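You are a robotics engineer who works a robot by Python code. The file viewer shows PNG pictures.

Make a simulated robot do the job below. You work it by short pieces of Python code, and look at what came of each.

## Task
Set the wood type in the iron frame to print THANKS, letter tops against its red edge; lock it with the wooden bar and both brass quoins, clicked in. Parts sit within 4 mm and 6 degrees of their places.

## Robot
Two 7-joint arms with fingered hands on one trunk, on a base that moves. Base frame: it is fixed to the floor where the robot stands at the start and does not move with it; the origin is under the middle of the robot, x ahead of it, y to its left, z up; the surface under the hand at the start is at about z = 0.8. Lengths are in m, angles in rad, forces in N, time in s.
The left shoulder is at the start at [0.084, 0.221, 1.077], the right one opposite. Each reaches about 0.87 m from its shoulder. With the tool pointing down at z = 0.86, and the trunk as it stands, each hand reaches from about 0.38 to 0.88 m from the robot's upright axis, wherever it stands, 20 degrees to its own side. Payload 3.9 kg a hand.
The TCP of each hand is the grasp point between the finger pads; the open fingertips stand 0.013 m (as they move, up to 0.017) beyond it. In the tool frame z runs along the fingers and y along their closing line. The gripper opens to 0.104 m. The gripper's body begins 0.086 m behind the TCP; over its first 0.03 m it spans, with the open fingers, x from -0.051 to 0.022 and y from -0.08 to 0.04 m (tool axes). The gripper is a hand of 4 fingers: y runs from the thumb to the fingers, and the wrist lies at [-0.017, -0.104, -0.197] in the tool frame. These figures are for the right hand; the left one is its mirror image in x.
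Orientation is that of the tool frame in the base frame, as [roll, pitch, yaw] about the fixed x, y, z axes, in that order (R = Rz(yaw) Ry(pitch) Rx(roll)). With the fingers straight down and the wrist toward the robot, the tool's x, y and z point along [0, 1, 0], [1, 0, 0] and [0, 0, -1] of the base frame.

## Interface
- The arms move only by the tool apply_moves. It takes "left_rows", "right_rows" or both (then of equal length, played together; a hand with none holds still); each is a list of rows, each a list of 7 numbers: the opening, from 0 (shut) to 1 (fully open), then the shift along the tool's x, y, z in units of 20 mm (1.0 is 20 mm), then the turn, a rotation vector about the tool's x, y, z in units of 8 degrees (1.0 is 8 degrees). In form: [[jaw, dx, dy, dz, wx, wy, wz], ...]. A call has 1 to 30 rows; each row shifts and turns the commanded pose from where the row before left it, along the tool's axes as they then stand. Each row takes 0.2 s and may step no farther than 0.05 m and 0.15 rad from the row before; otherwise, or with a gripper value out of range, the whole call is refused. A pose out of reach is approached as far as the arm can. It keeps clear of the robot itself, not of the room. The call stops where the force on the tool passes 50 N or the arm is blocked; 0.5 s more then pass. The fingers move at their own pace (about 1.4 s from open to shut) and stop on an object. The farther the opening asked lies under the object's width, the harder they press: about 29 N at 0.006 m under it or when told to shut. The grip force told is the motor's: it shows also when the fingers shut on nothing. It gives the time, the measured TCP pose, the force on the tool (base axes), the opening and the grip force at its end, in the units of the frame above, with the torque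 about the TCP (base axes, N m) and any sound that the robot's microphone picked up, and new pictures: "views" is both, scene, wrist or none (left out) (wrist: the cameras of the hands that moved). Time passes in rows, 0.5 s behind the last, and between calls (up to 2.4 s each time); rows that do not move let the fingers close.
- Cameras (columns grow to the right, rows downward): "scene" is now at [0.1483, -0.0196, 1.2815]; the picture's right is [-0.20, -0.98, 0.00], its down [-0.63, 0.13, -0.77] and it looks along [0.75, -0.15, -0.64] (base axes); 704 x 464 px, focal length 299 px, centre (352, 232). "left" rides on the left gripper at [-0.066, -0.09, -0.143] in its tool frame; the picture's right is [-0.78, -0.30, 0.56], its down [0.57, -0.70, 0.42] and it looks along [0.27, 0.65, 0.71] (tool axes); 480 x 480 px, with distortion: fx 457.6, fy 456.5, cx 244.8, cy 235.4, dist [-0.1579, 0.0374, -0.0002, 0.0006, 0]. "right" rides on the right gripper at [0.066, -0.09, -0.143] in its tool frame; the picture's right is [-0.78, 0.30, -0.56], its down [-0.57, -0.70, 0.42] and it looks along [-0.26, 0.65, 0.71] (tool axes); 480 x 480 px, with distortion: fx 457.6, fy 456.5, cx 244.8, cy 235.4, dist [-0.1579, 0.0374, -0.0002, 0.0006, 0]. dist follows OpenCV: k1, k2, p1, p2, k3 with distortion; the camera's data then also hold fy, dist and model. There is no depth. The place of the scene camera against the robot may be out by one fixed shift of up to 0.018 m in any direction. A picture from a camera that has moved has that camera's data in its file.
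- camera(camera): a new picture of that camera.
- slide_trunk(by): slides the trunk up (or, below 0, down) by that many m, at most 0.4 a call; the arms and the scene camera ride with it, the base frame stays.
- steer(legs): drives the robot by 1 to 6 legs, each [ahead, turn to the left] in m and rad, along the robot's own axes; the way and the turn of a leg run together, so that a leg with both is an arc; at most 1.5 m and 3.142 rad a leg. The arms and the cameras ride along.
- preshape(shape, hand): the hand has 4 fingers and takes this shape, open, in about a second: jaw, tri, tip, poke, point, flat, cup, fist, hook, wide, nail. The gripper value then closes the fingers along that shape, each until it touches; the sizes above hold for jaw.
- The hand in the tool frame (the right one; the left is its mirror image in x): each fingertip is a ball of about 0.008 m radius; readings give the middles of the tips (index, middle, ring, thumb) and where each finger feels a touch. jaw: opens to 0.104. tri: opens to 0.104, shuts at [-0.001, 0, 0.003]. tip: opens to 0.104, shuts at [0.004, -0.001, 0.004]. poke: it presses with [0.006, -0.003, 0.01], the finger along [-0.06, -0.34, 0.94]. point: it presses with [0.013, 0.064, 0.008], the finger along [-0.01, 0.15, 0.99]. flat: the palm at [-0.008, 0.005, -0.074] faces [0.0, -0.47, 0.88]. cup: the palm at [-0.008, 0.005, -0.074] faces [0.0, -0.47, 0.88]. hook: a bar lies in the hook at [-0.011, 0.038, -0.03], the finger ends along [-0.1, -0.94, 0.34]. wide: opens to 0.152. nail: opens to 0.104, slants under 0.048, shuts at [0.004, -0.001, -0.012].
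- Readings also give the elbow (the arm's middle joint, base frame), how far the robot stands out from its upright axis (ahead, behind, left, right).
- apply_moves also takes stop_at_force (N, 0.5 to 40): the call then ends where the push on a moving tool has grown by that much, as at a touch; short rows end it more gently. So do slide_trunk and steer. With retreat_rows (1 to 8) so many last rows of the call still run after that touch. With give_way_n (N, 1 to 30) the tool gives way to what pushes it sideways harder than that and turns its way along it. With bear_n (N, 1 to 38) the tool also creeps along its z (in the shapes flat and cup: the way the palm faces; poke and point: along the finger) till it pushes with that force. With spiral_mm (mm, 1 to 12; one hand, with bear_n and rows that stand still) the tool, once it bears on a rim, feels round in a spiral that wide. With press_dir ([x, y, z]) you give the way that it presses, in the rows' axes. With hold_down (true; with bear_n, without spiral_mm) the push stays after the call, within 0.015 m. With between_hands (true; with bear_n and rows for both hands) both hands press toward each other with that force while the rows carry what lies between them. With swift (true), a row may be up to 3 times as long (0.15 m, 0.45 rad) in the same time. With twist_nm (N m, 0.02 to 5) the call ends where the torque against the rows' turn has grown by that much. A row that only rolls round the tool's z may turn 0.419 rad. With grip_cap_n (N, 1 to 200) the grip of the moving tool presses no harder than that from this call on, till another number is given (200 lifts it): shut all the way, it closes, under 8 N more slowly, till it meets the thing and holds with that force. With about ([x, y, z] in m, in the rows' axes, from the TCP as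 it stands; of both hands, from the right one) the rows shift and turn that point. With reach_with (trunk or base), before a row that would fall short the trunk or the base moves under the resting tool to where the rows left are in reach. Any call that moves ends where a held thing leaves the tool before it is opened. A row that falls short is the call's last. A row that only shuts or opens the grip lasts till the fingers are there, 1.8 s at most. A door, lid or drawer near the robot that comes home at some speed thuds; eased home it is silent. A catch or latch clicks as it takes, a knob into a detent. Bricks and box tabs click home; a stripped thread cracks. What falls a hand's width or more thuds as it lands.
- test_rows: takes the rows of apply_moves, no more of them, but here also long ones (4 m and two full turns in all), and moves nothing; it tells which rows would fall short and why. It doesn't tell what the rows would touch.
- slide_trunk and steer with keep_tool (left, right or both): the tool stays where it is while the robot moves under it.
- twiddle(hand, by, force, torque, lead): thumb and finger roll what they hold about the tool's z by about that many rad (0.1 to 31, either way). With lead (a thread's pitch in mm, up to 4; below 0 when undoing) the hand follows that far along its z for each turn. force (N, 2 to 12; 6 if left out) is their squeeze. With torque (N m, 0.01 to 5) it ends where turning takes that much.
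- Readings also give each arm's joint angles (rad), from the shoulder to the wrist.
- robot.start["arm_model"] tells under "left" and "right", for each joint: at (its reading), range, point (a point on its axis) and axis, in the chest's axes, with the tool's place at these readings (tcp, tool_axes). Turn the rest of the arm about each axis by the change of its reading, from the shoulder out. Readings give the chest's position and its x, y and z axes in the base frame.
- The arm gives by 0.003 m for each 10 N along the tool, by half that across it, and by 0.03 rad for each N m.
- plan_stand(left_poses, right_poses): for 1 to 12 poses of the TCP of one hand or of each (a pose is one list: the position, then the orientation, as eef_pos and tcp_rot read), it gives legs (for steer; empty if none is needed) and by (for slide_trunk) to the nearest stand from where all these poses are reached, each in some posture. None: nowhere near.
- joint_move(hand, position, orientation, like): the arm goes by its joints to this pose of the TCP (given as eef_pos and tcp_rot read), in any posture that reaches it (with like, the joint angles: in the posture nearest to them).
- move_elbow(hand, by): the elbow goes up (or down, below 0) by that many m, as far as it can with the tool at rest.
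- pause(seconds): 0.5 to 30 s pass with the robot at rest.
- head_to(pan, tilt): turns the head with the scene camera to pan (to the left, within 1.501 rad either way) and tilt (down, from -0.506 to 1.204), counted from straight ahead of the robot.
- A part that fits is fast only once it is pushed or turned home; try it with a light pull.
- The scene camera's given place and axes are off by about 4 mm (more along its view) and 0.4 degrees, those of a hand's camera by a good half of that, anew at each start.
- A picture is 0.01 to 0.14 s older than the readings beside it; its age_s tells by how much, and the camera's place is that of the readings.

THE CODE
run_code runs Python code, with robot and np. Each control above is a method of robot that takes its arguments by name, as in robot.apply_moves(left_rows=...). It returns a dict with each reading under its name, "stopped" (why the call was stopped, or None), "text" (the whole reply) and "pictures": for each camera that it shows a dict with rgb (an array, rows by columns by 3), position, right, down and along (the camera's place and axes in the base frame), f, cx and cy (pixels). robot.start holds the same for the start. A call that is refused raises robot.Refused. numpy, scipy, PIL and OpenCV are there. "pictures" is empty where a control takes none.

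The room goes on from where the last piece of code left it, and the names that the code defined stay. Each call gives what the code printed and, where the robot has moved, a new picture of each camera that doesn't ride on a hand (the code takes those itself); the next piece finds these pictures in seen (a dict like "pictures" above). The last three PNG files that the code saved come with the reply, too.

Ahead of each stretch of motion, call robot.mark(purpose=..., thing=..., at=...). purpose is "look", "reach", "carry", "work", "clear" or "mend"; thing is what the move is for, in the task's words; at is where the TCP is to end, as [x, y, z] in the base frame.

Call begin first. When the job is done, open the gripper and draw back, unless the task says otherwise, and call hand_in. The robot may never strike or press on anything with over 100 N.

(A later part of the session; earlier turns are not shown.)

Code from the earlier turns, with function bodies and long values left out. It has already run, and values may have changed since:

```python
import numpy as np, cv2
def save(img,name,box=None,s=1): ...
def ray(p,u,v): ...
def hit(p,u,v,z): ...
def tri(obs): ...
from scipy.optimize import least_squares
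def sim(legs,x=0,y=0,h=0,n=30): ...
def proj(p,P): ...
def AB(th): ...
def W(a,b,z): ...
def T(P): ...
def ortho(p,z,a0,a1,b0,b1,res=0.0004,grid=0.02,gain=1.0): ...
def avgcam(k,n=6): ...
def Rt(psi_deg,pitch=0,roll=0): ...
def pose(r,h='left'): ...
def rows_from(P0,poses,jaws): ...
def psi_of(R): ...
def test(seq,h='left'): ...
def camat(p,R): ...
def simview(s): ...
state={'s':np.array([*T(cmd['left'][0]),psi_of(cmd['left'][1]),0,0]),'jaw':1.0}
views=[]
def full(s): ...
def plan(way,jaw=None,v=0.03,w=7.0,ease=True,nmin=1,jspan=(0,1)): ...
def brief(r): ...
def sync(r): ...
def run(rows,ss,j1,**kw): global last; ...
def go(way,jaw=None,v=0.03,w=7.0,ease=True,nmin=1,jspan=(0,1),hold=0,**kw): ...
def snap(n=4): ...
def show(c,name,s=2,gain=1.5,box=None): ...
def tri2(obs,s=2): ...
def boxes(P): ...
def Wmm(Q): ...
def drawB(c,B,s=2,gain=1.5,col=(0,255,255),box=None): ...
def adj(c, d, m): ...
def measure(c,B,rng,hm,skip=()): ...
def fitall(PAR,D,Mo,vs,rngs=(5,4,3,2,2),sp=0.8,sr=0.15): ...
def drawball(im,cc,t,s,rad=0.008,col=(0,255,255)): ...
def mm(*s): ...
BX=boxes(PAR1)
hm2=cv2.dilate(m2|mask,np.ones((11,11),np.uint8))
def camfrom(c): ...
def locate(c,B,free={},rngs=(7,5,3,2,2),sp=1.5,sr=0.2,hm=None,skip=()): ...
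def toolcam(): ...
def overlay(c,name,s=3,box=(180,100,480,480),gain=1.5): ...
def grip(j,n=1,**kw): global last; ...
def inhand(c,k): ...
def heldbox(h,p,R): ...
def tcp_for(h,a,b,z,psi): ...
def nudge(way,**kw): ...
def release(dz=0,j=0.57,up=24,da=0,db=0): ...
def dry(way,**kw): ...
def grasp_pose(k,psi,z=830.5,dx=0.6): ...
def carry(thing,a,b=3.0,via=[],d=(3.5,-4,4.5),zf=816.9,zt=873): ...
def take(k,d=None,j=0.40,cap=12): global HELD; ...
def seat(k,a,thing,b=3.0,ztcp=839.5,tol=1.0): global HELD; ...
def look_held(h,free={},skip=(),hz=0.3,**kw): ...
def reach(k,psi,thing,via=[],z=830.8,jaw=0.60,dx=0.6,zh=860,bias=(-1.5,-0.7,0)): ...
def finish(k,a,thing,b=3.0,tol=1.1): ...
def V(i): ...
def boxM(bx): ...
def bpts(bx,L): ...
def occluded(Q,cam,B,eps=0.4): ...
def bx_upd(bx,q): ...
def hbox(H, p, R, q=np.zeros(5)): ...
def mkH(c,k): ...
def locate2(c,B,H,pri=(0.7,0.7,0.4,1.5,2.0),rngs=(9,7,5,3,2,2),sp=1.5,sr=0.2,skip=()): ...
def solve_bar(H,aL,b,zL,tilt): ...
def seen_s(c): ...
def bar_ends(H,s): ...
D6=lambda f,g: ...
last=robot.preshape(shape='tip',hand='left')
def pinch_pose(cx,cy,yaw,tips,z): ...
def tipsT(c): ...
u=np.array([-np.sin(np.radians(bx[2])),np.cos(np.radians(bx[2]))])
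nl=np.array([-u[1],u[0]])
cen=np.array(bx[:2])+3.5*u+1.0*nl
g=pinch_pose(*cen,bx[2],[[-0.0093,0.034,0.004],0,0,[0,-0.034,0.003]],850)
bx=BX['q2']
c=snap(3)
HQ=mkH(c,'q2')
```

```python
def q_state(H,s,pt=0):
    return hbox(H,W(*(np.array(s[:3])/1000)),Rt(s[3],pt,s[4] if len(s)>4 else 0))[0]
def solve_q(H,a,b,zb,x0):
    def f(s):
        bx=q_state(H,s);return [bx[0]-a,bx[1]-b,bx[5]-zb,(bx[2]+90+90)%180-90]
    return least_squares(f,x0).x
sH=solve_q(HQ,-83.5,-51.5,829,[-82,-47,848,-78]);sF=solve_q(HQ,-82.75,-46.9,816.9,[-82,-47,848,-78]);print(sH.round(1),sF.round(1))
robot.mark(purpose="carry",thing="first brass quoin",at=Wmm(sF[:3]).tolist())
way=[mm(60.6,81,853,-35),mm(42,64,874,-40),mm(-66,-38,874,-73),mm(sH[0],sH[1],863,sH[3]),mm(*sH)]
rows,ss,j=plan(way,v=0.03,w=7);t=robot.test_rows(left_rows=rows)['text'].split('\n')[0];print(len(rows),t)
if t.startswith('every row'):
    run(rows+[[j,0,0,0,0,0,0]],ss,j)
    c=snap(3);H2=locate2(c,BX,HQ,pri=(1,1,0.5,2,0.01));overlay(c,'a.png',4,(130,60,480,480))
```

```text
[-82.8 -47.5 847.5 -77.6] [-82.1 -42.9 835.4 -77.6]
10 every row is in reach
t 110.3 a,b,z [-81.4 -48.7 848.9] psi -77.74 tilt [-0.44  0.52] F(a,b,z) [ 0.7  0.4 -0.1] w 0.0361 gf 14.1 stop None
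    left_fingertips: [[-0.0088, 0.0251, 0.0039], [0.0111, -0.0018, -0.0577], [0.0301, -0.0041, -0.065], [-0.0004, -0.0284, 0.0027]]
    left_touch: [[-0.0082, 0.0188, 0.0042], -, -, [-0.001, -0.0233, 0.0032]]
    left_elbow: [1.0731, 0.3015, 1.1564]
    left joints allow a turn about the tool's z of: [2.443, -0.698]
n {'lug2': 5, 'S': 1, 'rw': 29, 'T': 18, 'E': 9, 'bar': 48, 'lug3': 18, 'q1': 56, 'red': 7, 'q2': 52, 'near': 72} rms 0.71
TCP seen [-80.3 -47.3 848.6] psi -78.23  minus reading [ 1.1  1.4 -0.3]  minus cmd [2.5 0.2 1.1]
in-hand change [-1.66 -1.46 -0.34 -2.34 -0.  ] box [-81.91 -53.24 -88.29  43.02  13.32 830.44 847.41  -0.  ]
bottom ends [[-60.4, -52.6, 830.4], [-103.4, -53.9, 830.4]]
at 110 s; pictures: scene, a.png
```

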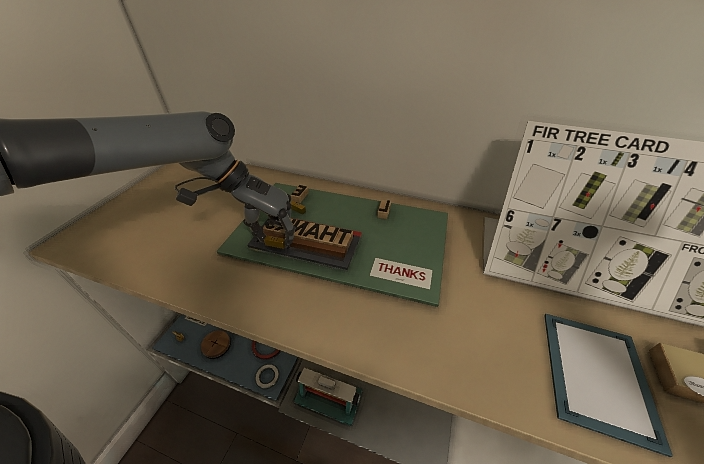

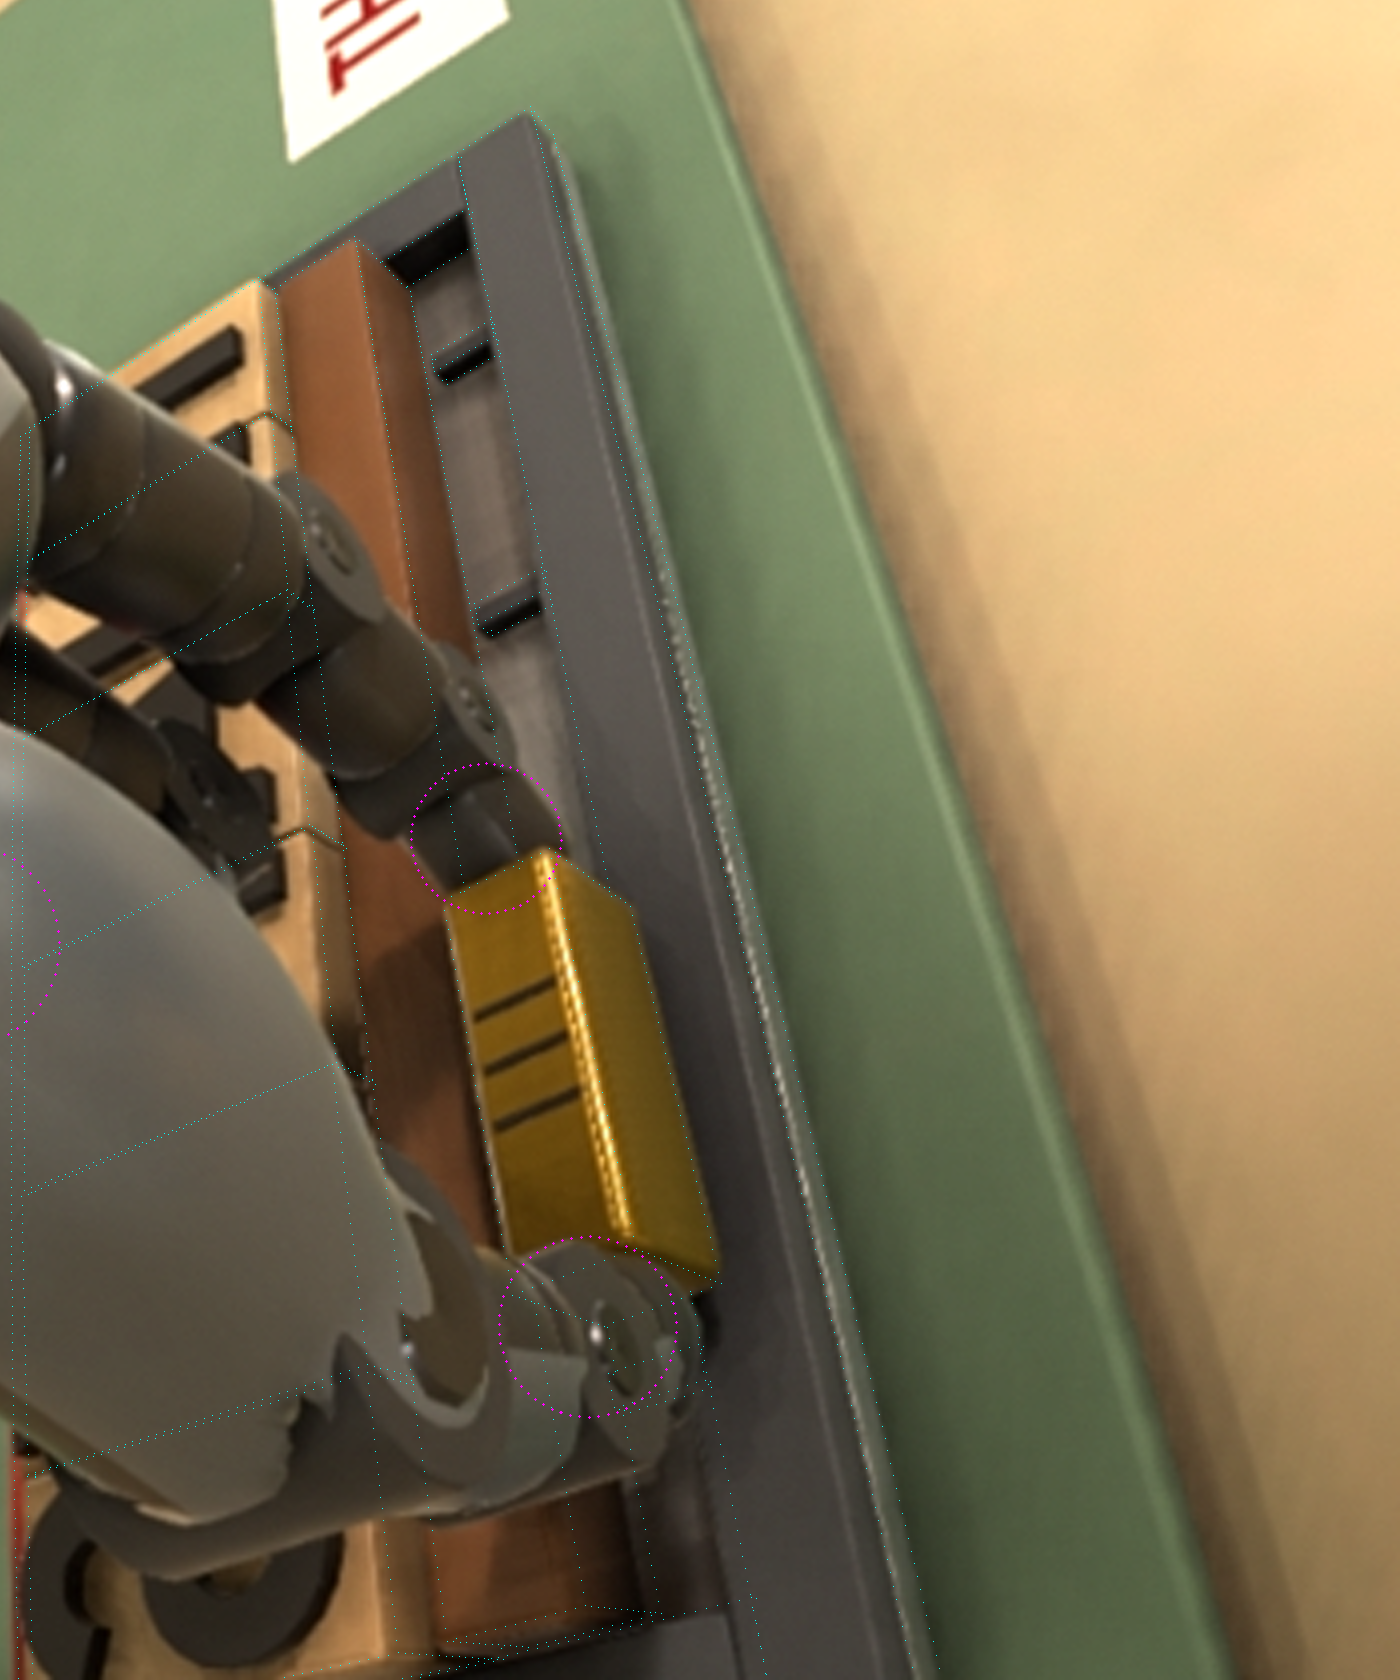

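```python
import inspect
_measure=measure
def measure(c,B,rng,hm,skip=()):
    out=_measure(c,B,rng,hm,skip)
    return [o for o in out if not (o[0]=='near' and o[1][1]==-1) and not (o[0]=='rw' and o[1][0]==1)]
c=views[-1]
m3=np.zeros((480,480),np.uint8)
cv2.fillPoly(m3,[np.array([(0,185),(60,145),(110,132),(150,150),(210,175),(250,225),(270,262),(262,280),(238,285),(212,268),(205,295),(228,350),(255,372),(285,372),(305,390),(305,420),(262,440),(175,455),(148,435),(70,360),(0,450)])],1)
hm2_old=hm2;hm2=cv2.dilate(m3,np.ones((7,7),np.uint8))
H2=locate2(c,BX,HQ,pri=(2,2,0.5,3,0.01),rngs=(8,6,4,3,2,2),sp=2,sr=0.3);overlay(c,'a.png',4,(130,60,480,480),gain=1.9)
save(ortho(c['cc'],0.8237,-0.15,0.09,-0.08,-0.01,res=0.00016,grid=0.01,gain=2),'b.png')
```

```text
n {'H': 1, 'lw': 7, 'lug2': 14, 'S': 3, 'rw': 6, 'T': 23, 'E': 10, 'bar': 88, 'lug3': 18, 'q1': 58, 'red': 8, 'q2': 49, 'near': 45} rms 0.57
TCP seen [-79.4 -49.  848.6] psi -77.57  minus reading [ 2.  -0.4 -0.3]  minus cmd [ 3.5 -1.5  1.1]
in-hand change [-1.86 -1.78 -0.62 -2.56 -0.  ] box [-81.18 -55.14 -87.41  43.02  13.32 830.68 847.65  -0.19]
bottom ends [[-59.7, -54.2, 830.6], [-102.7, -56.1, 830.8]]
at 110 s; pictures: a.png, b.png
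```

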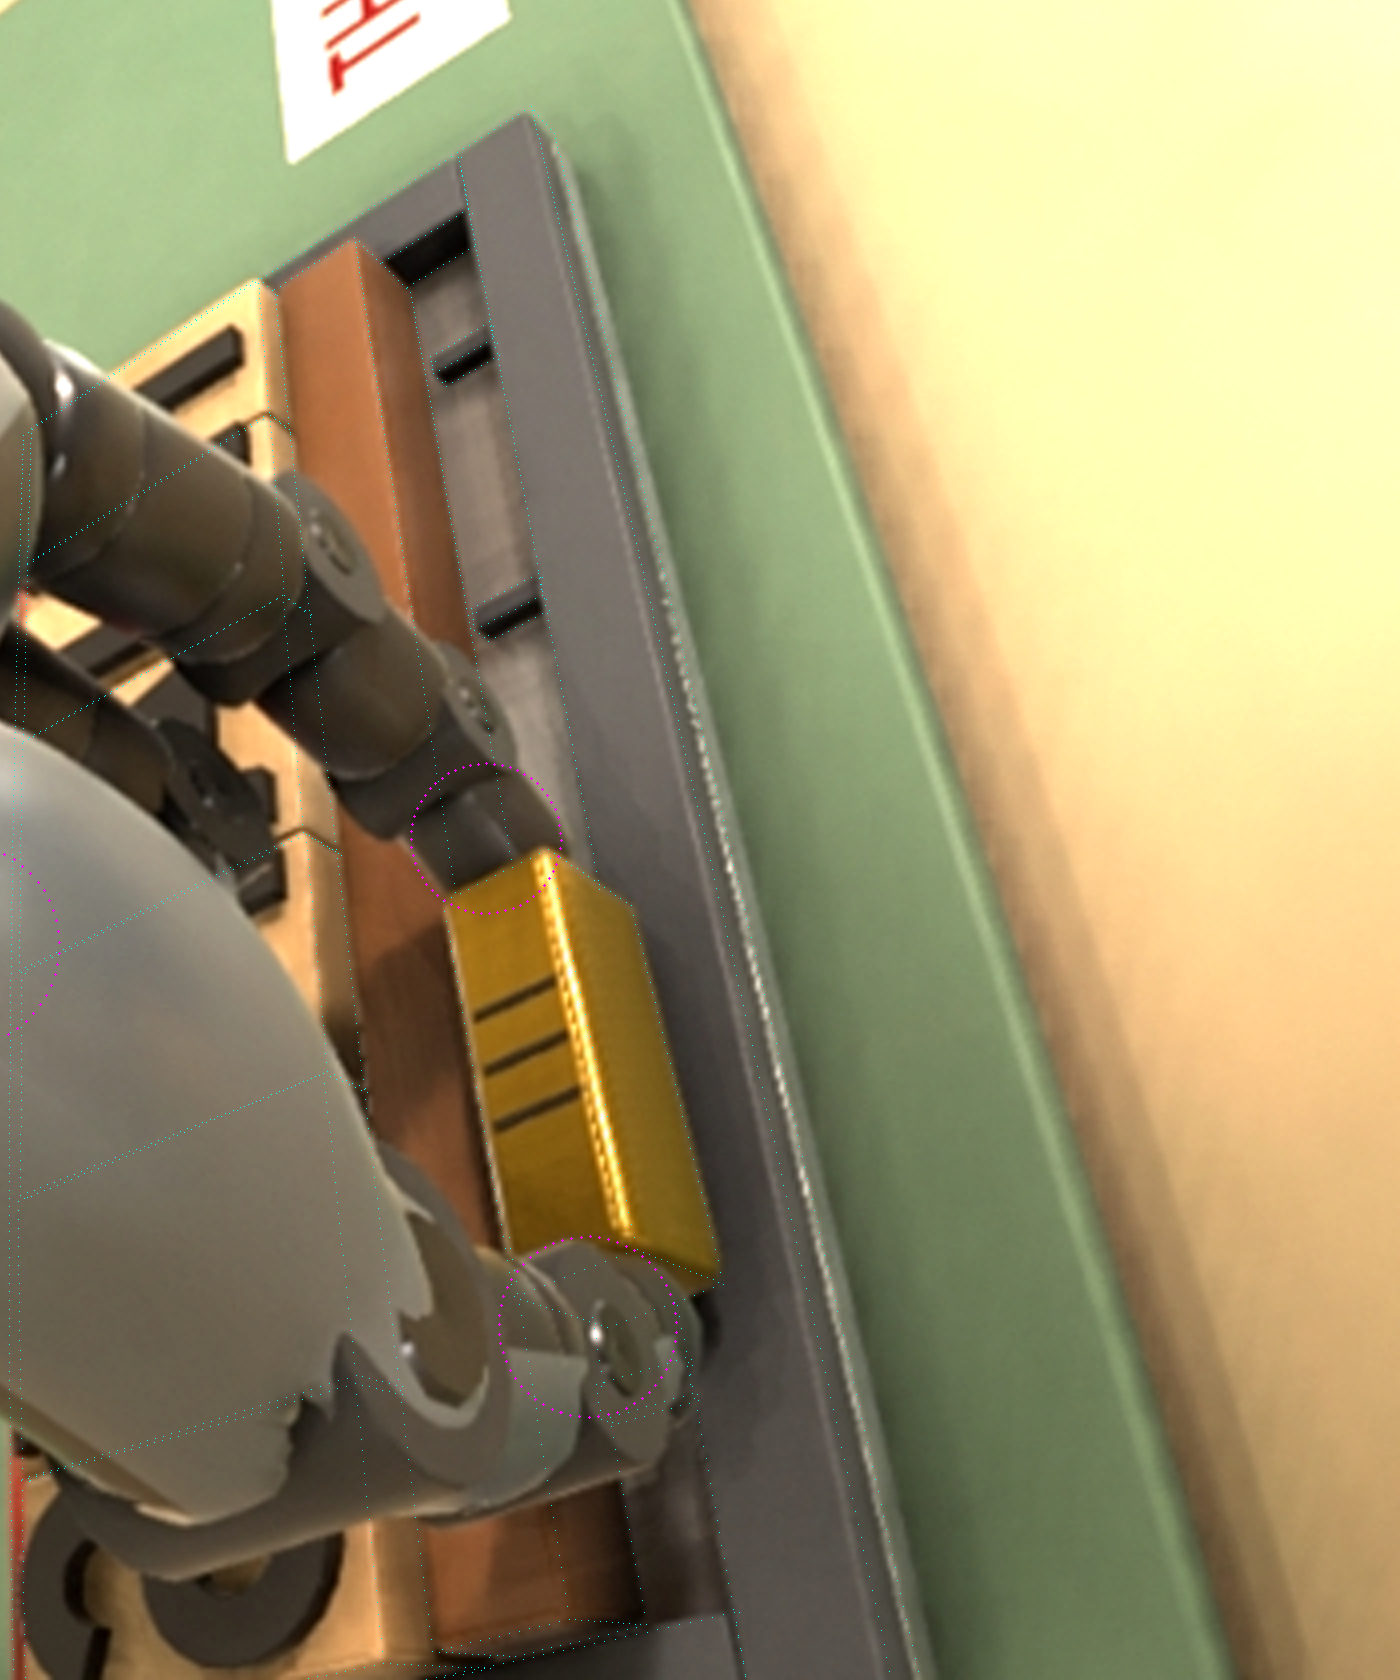

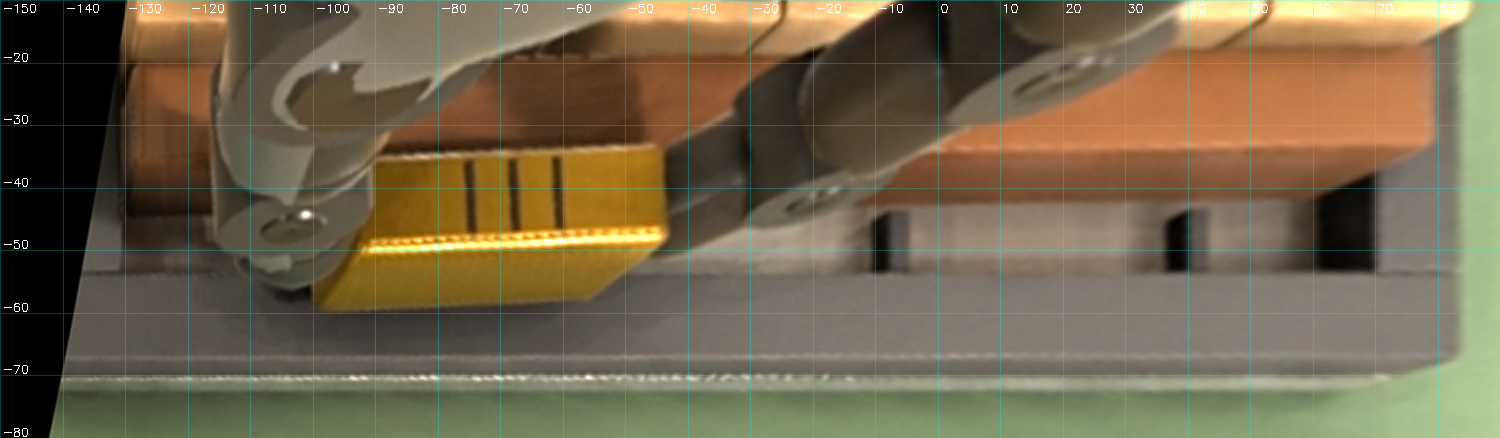

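```python
HQ=H2
for k,(db,dl) in {'near':(0.3,0.0)}.items():
    b=BX[k];BX[k]=(b[0],b[1]+0.5,*b[2:])
sn,pt=seen_s(views[-1]);bx=q_state(HQ,sn,pt);print(np.round(bx,1))
def q_delta(H,c,a,b,zb):
    sn,pt=seen_s(c)
    def f(d):
        bx=q_state(H,sn+np.r_[d,0],pt);return [bx[0]-a,bx[1]-b,bx[5]-zb,(bx[2]+180)%180-90]
    return least_squares(f,np.zeros(4)).x
d=q_delta(HQ,views[-1],-83.2,-45.3,825.8);print(d.round(2))
nudge([(d[0],d[1]*0.4,d[2],d[3]),tuple(d)],v=0.003,ease=False,hold=2,stop_at_force=5)
BX['bar']=(-30.8,-30.3,90.2,197.5,15.9,816.9,831.8)
c=snap(3);H2=locate2(c,BX,HQ,pri=(1,1,0.5,2,0.01),rngs=(8,6,4,3,2,2),sp=2,sr=0.3);overlay(c,'a.png',4,(130,60,480,480),gain=1.9)
save(ortho(c['cc'],0.8237,-0.15,0.09,-0.08,-0.01,res=0.00016,grid=0.01,gain=2),'b.png')
```

```text
[-81.2 -55.1 -87.4  43.   13.3 830.7 847.7  -0.2]
[-1.74  9.75 -4.88 -2.59]
t 112.2 a,b,z [-81.4 -39.6 841.8] psi -80.32 tilt [-0.32  0.29] F(a,b,z) [-0.1 -3.3  0. ] w 0.0365 gf 15.9 stop None
    left_mean force: [-1.24, 3.06, 0.84]
    left_fingertips: [[-0.0086, 0.0237, 0.0035], [0.0111, -0.0018, -0.0577], [0.0301, -0.0041, -0.065], [-0.0004, -0.0284, 0.0027]]
    left_touch: [[-0.008, 0.0208, 0.0053], -, -, [-0.0008, -0.0245, 0.0029]]
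    left_elbow: [1.0794, 0.287, 1.1539]
    left joints allow a turn about the tool's z of: [2.269, -0.698]
n {'K': 2, 'H': 5, 'lw': 10, 'lug2': 18, 'S': 11, 'lug1': 5, 'rw': 6, 'N': 3, 'lug0': 5, 'T': 25, 'E': 9, 'bar': 101, 'lug3': 18, 'q1': 52, 'red': 7, 'q2': 53, 'near': 68} rms 0.51
TCP seen [-81.3 -39.4 842.3] psi -80.25  minus reading [0.1 0.2 0.5]  minus cmd [ 3.3 -1.7 -0.3]
in-hand change [ 0.11 -0.07 -0.02 -0.29  0.  ] box [-83.41 -45.42 -89.8   43.02  13.32 824.42 841.38  -0.16]
bottom ends [[-61.9, -45.3, 824.4], [-104.9, -45.5, 824.5]]
at 112 s; pictures: scene, a.png, b.png
```

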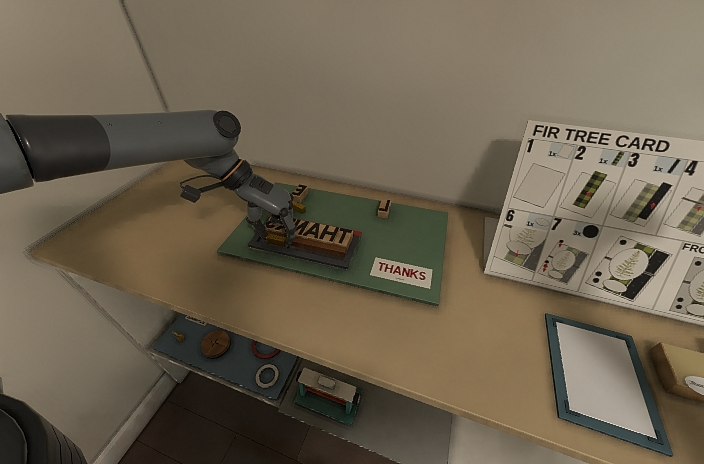

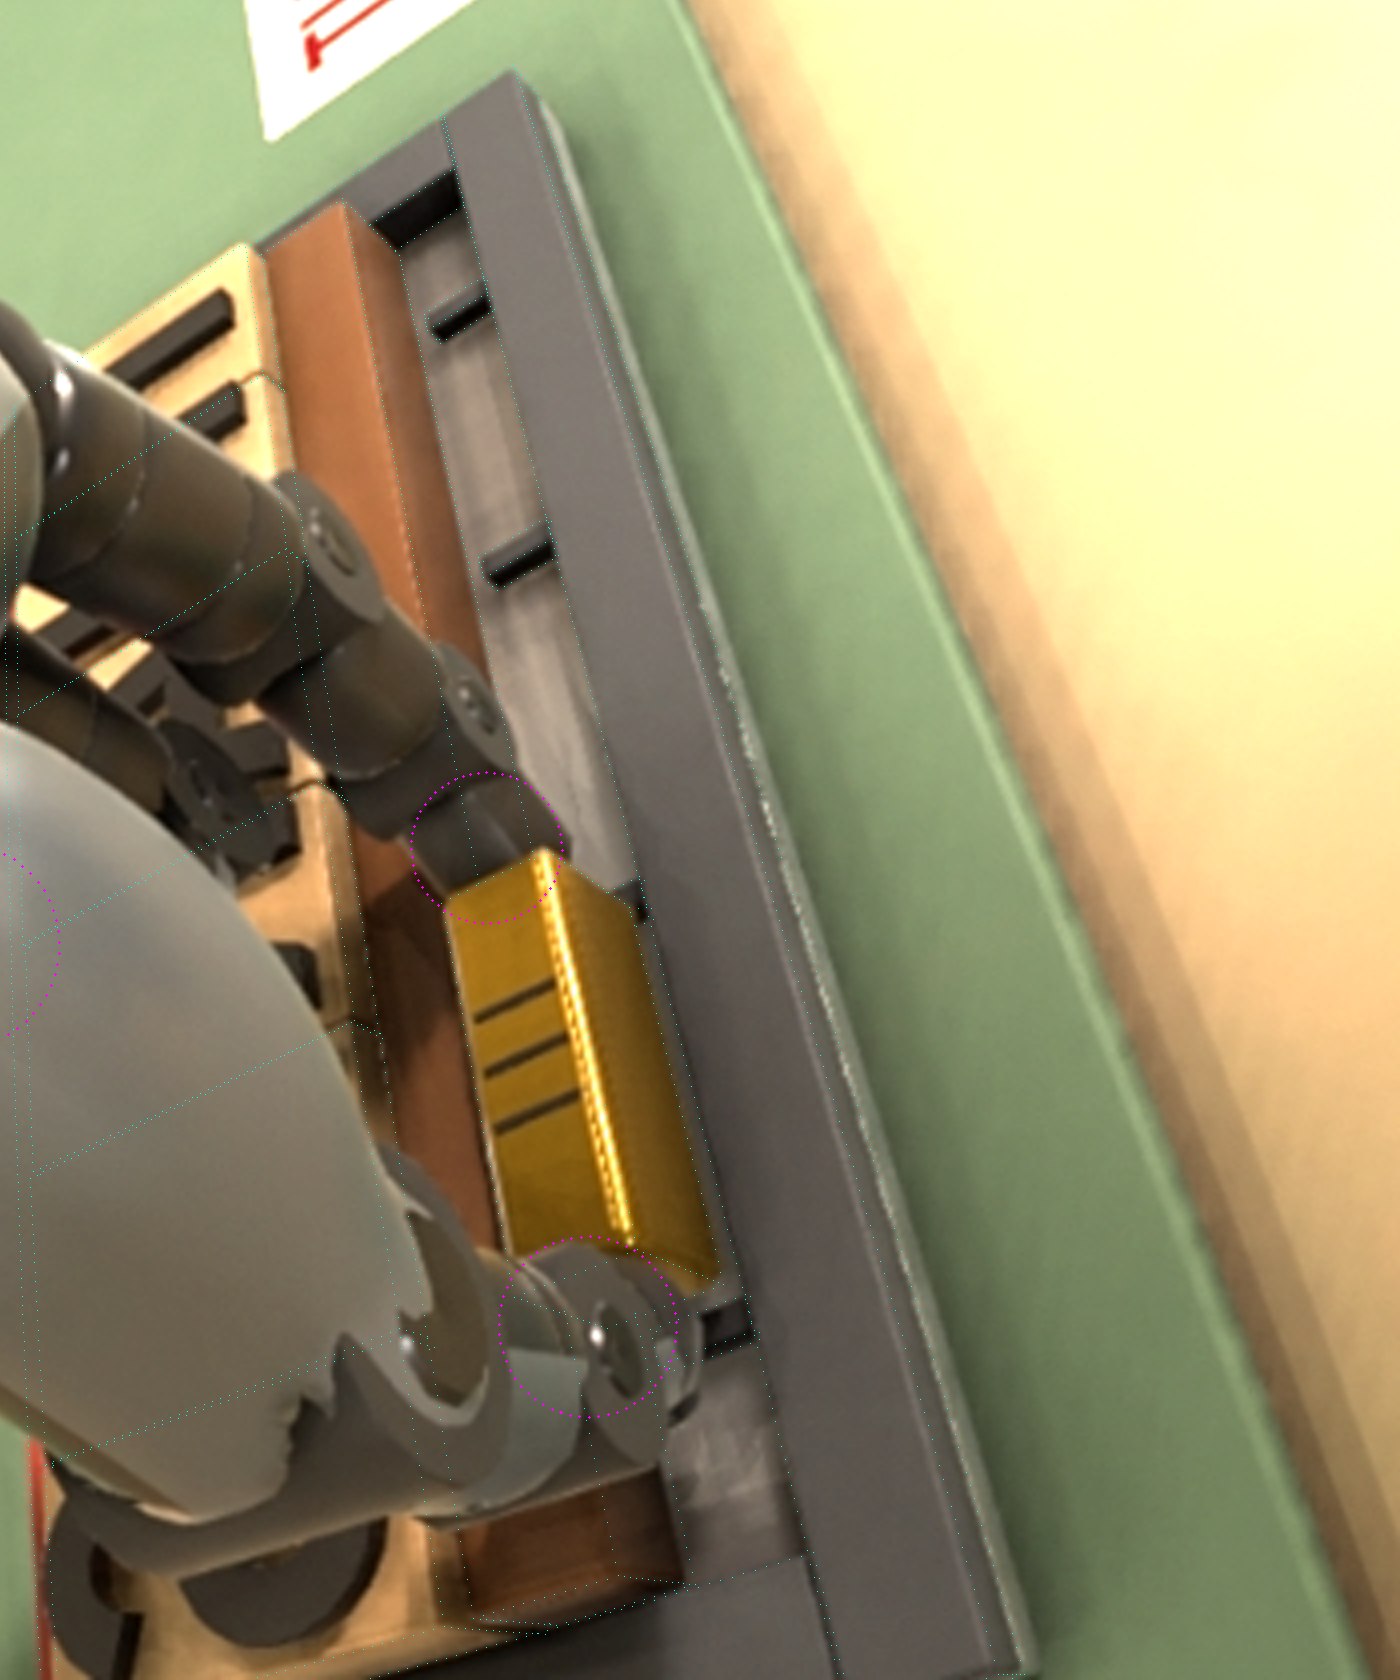

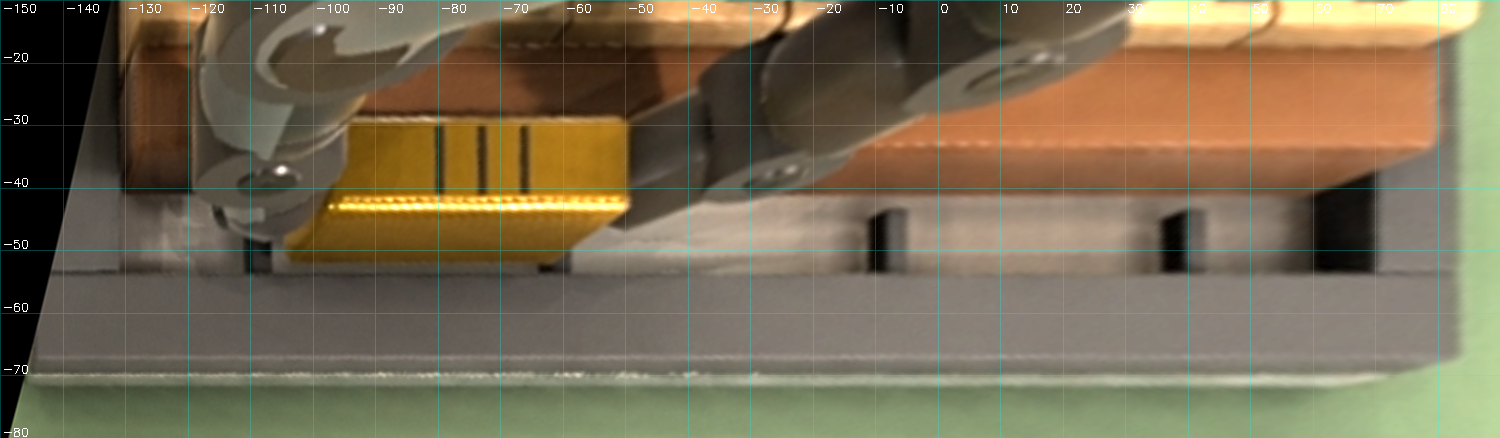

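```python
HQ=H2
robot.mark(purpose="work",thing="first brass quoin",at=W(-0.0808,-0.0405,0.8348).tolist())
nudge([(0.6,-0.9,-2.5),(0.6,-1.5,-8.0)],v=0.002,ease=False,hold=2,stop_at_force=14)
c=snap(3);H2=locate2(c,BX,HQ,pri=(1,1,0.7,2,0.01),rngs=(6,4,3,2,2),sp=2,sr=0.3);overlay(c,'a.png',4,(130,60,480,480),gain=1.9)
```

```text
t 113.8 a,b,z [-81.3 -39.8 836.4] psi -80.21 tilt [-0.38  0.46] F(a,b,z) [ 0.4 -2.7  2.8] w 0.0366 gf 16.3 stop None
    left_mean force: [-1.47, 2.25, 2.63]
    left_fingertips: [[-0.0086, 0.0237, 0.0035], [0.0111, -0.0018, -0.0577], [0.0301, -0.0041, -0.065], [-0.0004, -0.0284, 0.0027]]
    left_touch: [[-0.0076, 0.0194, 0.0046], -, -, [-0.0002, -0.0242, 0.0033]]
    left_elbow: [1.0822, 0.2888, 1.1507]
    left joints allow a turn about the tool's z of: [2.269, -0.698]
n {'H': 6, 'lw': 11, 'lug2': 18, 'S': 13, 'lug1': 3, 'rw': 6, 'lug0': 2, 'T': 24, 'E': 9, 'bar': 85, 'lug3': 18, 'q1': 54, 'red': 7, 'q2': 31, 'near': 71} rms 0.57
TCP seen [-81.2 -40.2 836.7] psi -80.22  minus reading [ 0.2 -0.5  0.3]  minus cmd [ 2.8 -1.   2.1]
in-hand change [ 0.07 -0.04 -0.1   0.15 -0.  ] box [-83.34 -46.13 -89.92  43.02  13.32 818.9  835.87  -0.11]
bottom ends [[-61.8, -46.1, 818.9], [-104.9, -46.2, 818.9]]
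at 114 s; pictures: scene, a.png
```

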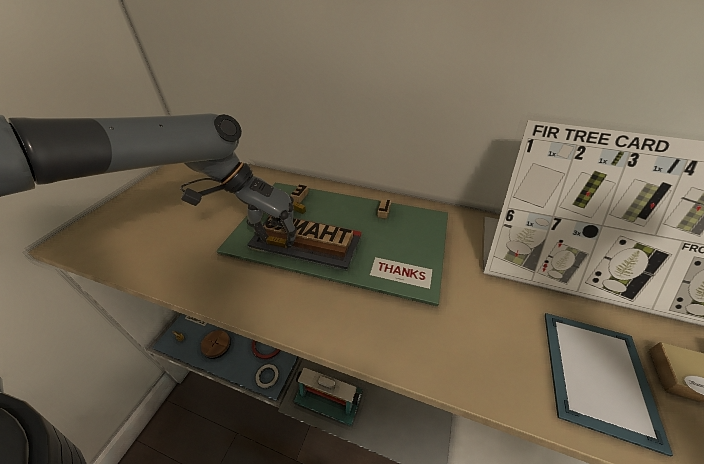

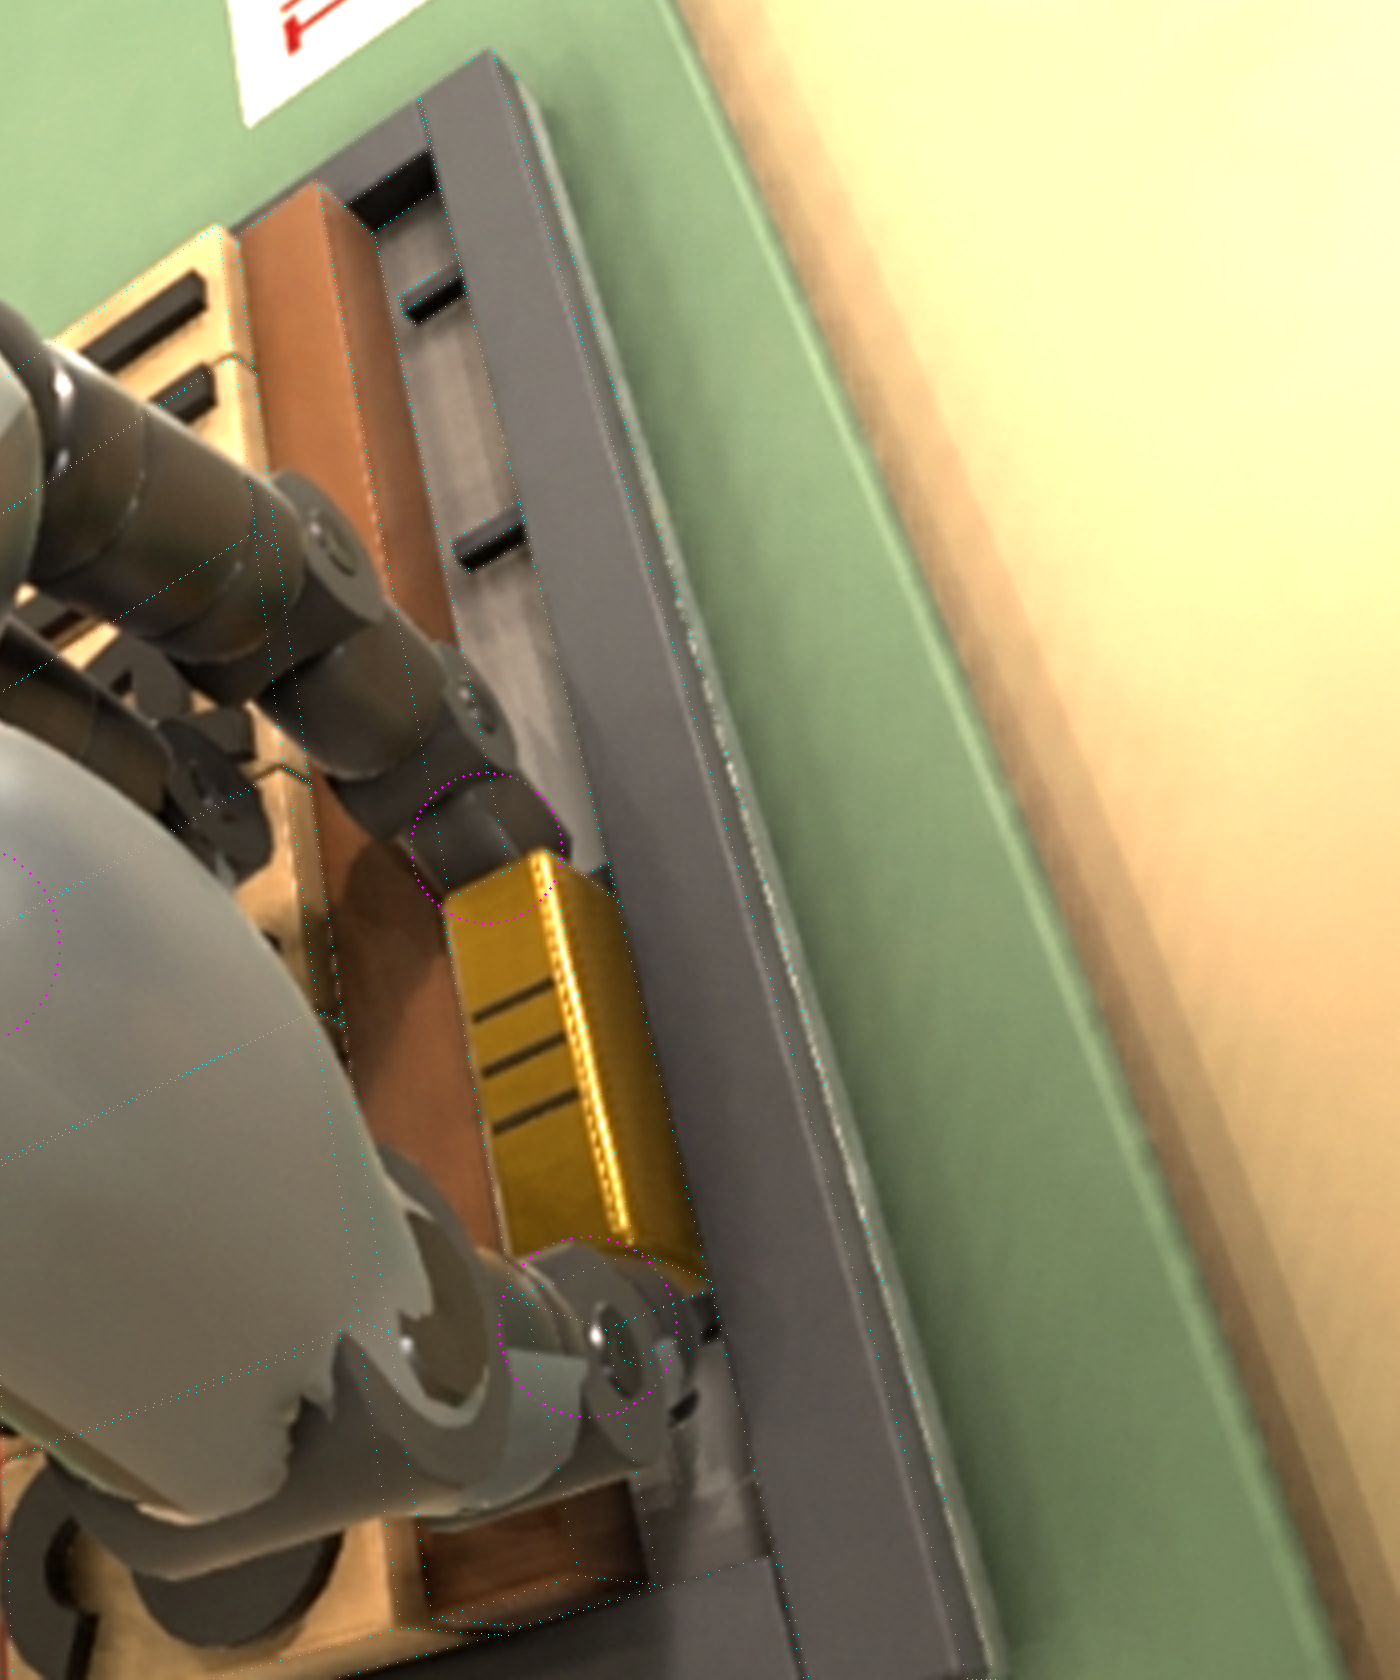

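```python
HQ=H2
last=robot.apply_moves(left_rows=[[state['jaw'],0,0,0,0,0,0]]*6,bear_n=12);brief(last);sync(last)
c=snap(3);H2=locate2(c,BX,HQ,pri=(1,1,1.0,2,0.01),rngs=(6,4,3,2,2),sp=2,sr=0.3);overlay(c,'a.png',4,(130,60,480,480),gain=1.9)
```

```text
t 115.2 a,b,z [-82.1 -40.3 832.7] psi -80.04 tilt [-0.38  0.69] F(a,b,z) [-1.6 -3.6 11.1] w 0.0365 gf 17.3 stop None
    left_mean force: [-1.25, 3.2, 8.92]
    left_fingertips: [[-0.0086, 0.0237, 0.0035], [0.0111, -0.0018, -0.0577], [0.0301, -0.0041, -0.065], [-0.0004, -0.0284, 0.0027]]
    left_touch: [[-0.0078, 0.0198, 0.0042], -, -, [-0.0005, -0.0235, 0.0025]]
    left_elbow: [1.0813, 0.2885, 1.1492]
    left joints allow a turn about the tool's z of: [2.269, -0.698]
    heard: snap
n {'H': 6, 'lw': 11, 'lug2': 18, 'S': 12, 'lug1': 3, 'rw': 6, 'T': 24, 'E': 8, 'bar': 92, 'lug3': 18, 'q1': 54, 'red': 9, 'q2': 28, 'near': 68} rms 0.57
TCP seen [-81.1 -40.3 834.9] psi -80.10  minus reading [1.  0.  2.2]  minus cmd [1.  0.  2.2]
in-hand change [ 0.43  0.17  0.17  0.32 -0.  ] box [-83.17 -45.72 -90.12  43.02  13.32 816.96 833.93  -0.12]
bottom ends [[-61.7, -45.8, 816.9], [-104.7, -45.7, 817.0]]
at 115 s; pictures: scene, a.png
```

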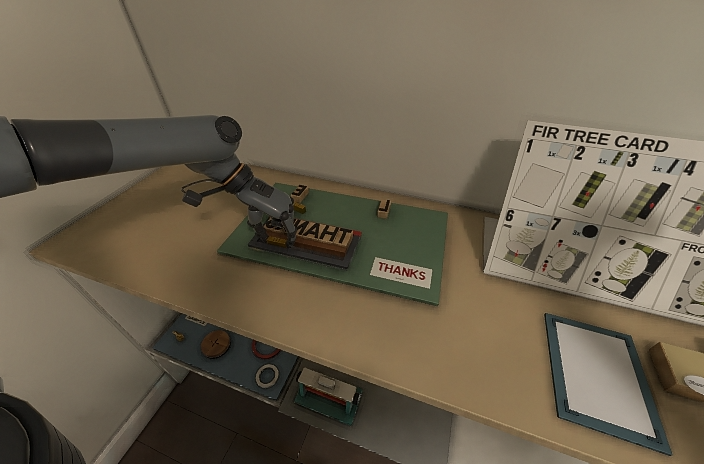

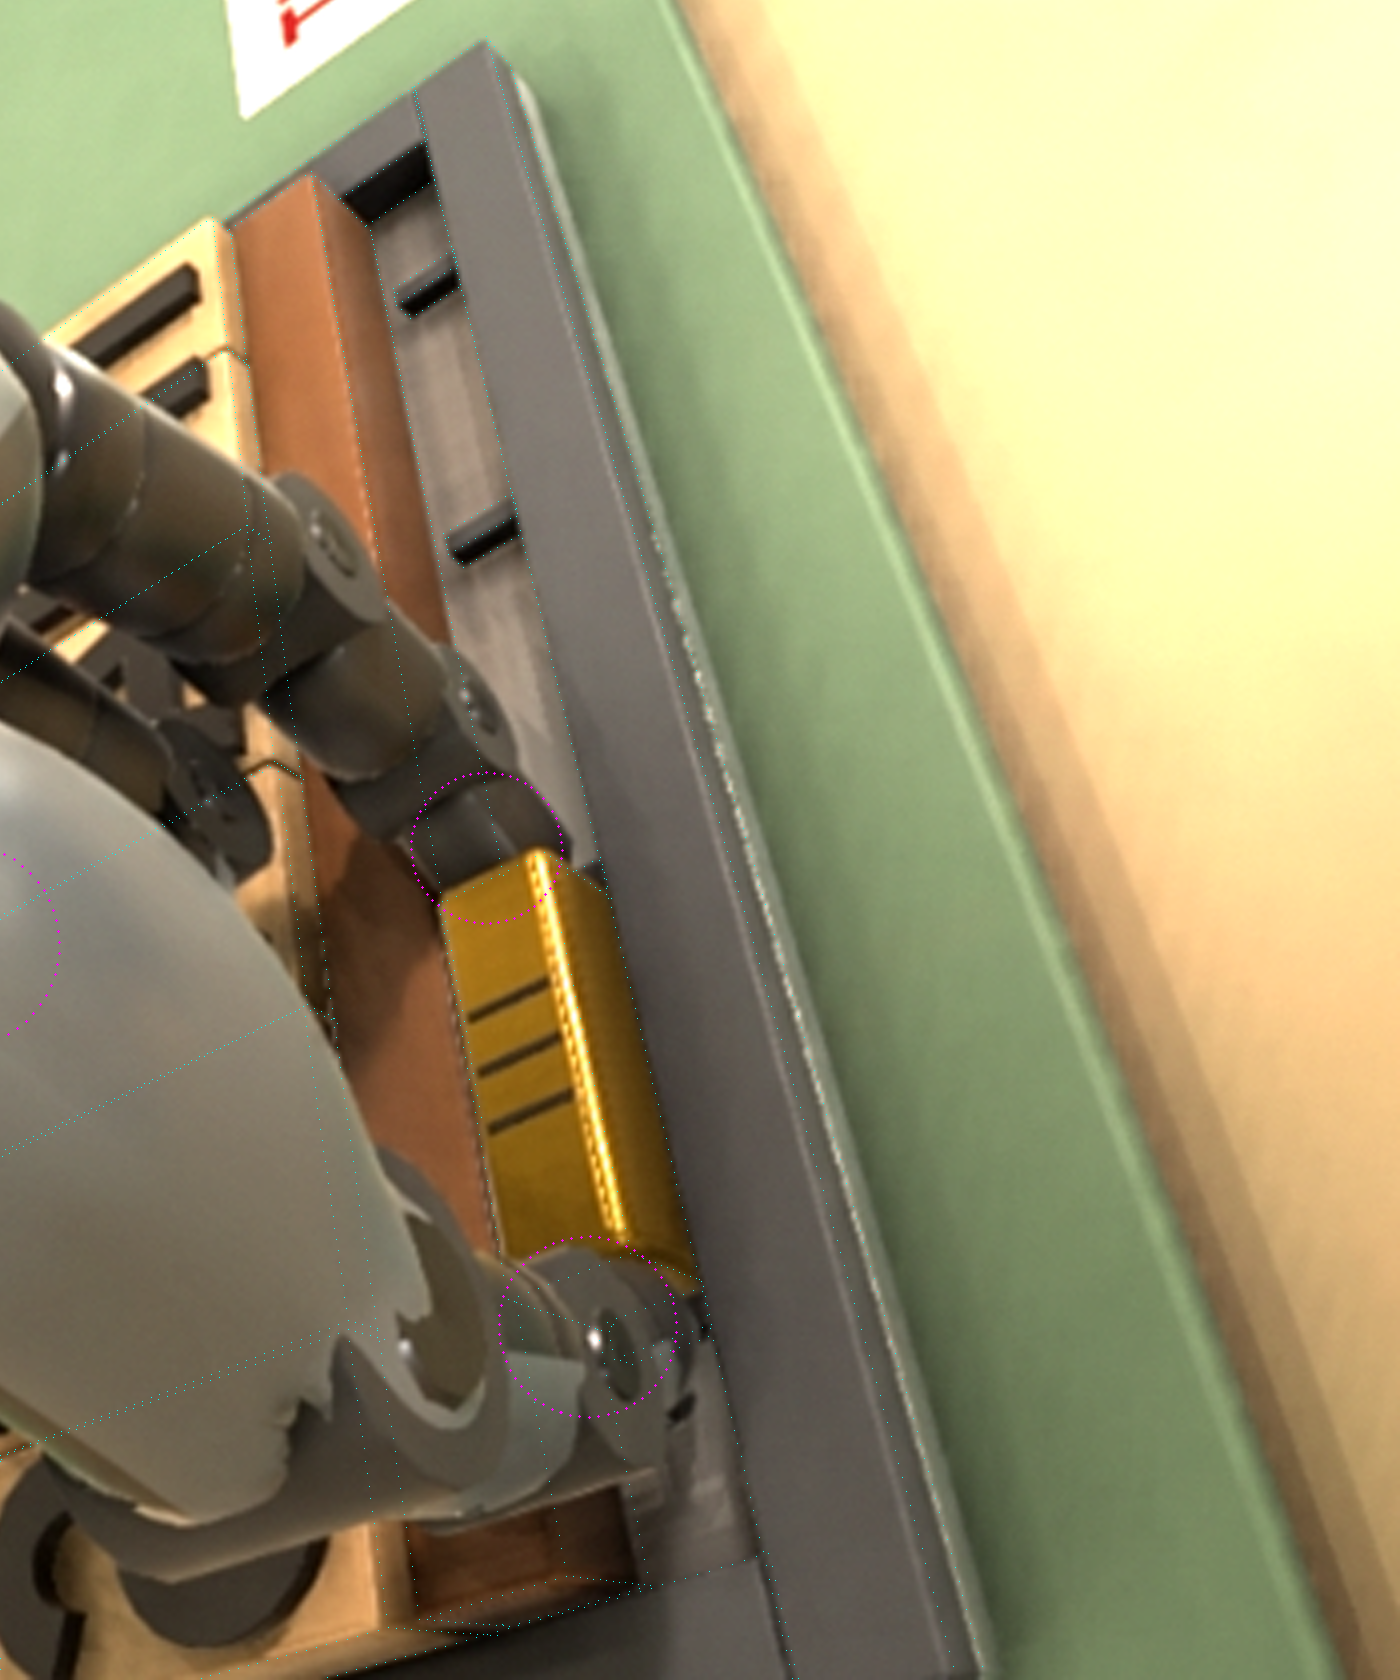

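```python
HQ=H2
def lift_rows(dz,n=2,hold=3,**kw):
    global last
    j=state['jaw'];last=robot.apply_moves(left_rows=[[j,0,0,-dz/n/20,0,0,0]]*n+[[j,0,0,0,0,0,0]]*hold,**kw);brief(last);sync(last);return last
lift_rows(3.5)
f=last['left_mean force'][2];print(f)
```

```text
t 116.3 a,b,z [-82.1 -40.3 833. ] psi -80.03 tilt [-0.38  0.57] F(a,b,z) [ 0.  -3.5  5.9] w 0.0367 gf 17.5 stop None
    left_mean force: [-1.65, 3.44, 6.61]
    left_fingertips: [[-0.0086, 0.0237, 0.0035], [0.0111, -0.0018, -0.0577], [0.0301, -0.0041, -0.065], [-0.0004, -0.0284, 0.0027]]
    left_touch: [[-0.0079, 0.0207, 0.0043], -, -, [-0.0004, -0.0243, 0.0027]]
    left_elbow: [1.0801, 0.2903, 1.151]
    left joints allow a turn about the tool's z of: [2.269, -0.698]
6.61
at 116 s; pictures: scene
```

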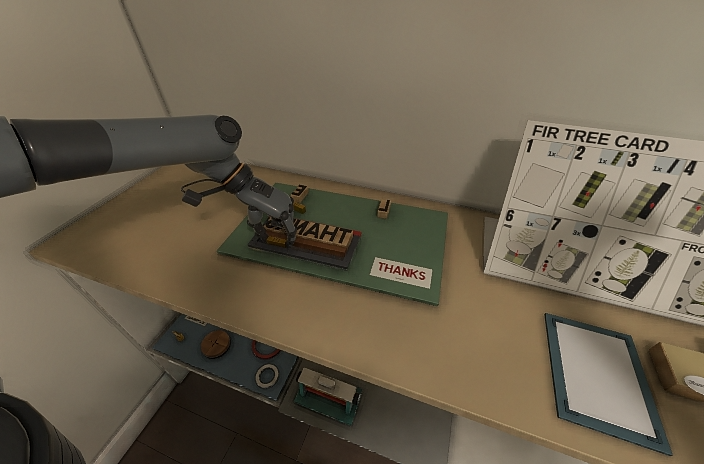

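```python
j=state['jaw'];last=robot.apply_moves(left_rows=[[j,-0.4/20,0,-5.5/2/20,0,0,0]]*2+[[j,0,0,0,0,0,0]]*3);brief(last);sync(last)
c=snap(3);H2=locate2(c,BX,HQ,pri=(1,1,1.0,2,0.01),rngs=(6,4,3,2,2),sp=2,sr=0.3);overlay(c,'a.png',4,(130,60,480,480),gain=1.9)
```

```text
t 117.5 a,b,z [-82.5 -39.8 836. ] psi -80.15 tilt [-0.44  0.34] F(a,b,z) [ 0.3 -2.7 -3.3] w 0.0364 gf 15.9 stop None
    left_mean force: [-1.77, 1.7, -3.01]
    left_fingertips: [[-0.0086, 0.0237, 0.0035], [0.0111, -0.0018, -0.0577], [0.0301, -0.0041, -0.065], [-0.0004, -0.0284, 0.0027]]
    left_touch: [[-0.0079, 0.0203, 0.0042], -, -, [-0.0002, -0.0242, 0.003]]
    left_elbow: [1.0792, 0.2919, 1.1526]
    left joints allow a turn about the tool's z of: [2.269, -0.698]
n {'H': 6, 'lw': 11, 'lug2': 18, 'S': 12, 'lug1': 3, 'rw': 6, 'T': 25, 'E': 8, 'bar': 86, 'lug3': 18, 'q1': 52, 'red': 9, 'q2': 34, 'near': 67} rms 0.59
TCP seen [-81.2 -40.4 836.2] psi -80.16  minus reading [ 1.4 -0.6  0.2]  minus cmd [ 1.4 -0.6  0.2]
in-hand change [-0.26 -0.01  0.2  -0.05  0.  ] box [-83.27 -46.12 -90.13  43.02  13.32 818.12 835.08  -0.16]
bottom ends [[-61.8, -46.2, 818.1], [-104.8, -46.1, 818.2]]
at 118 s; pictures: scene, a.png
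```

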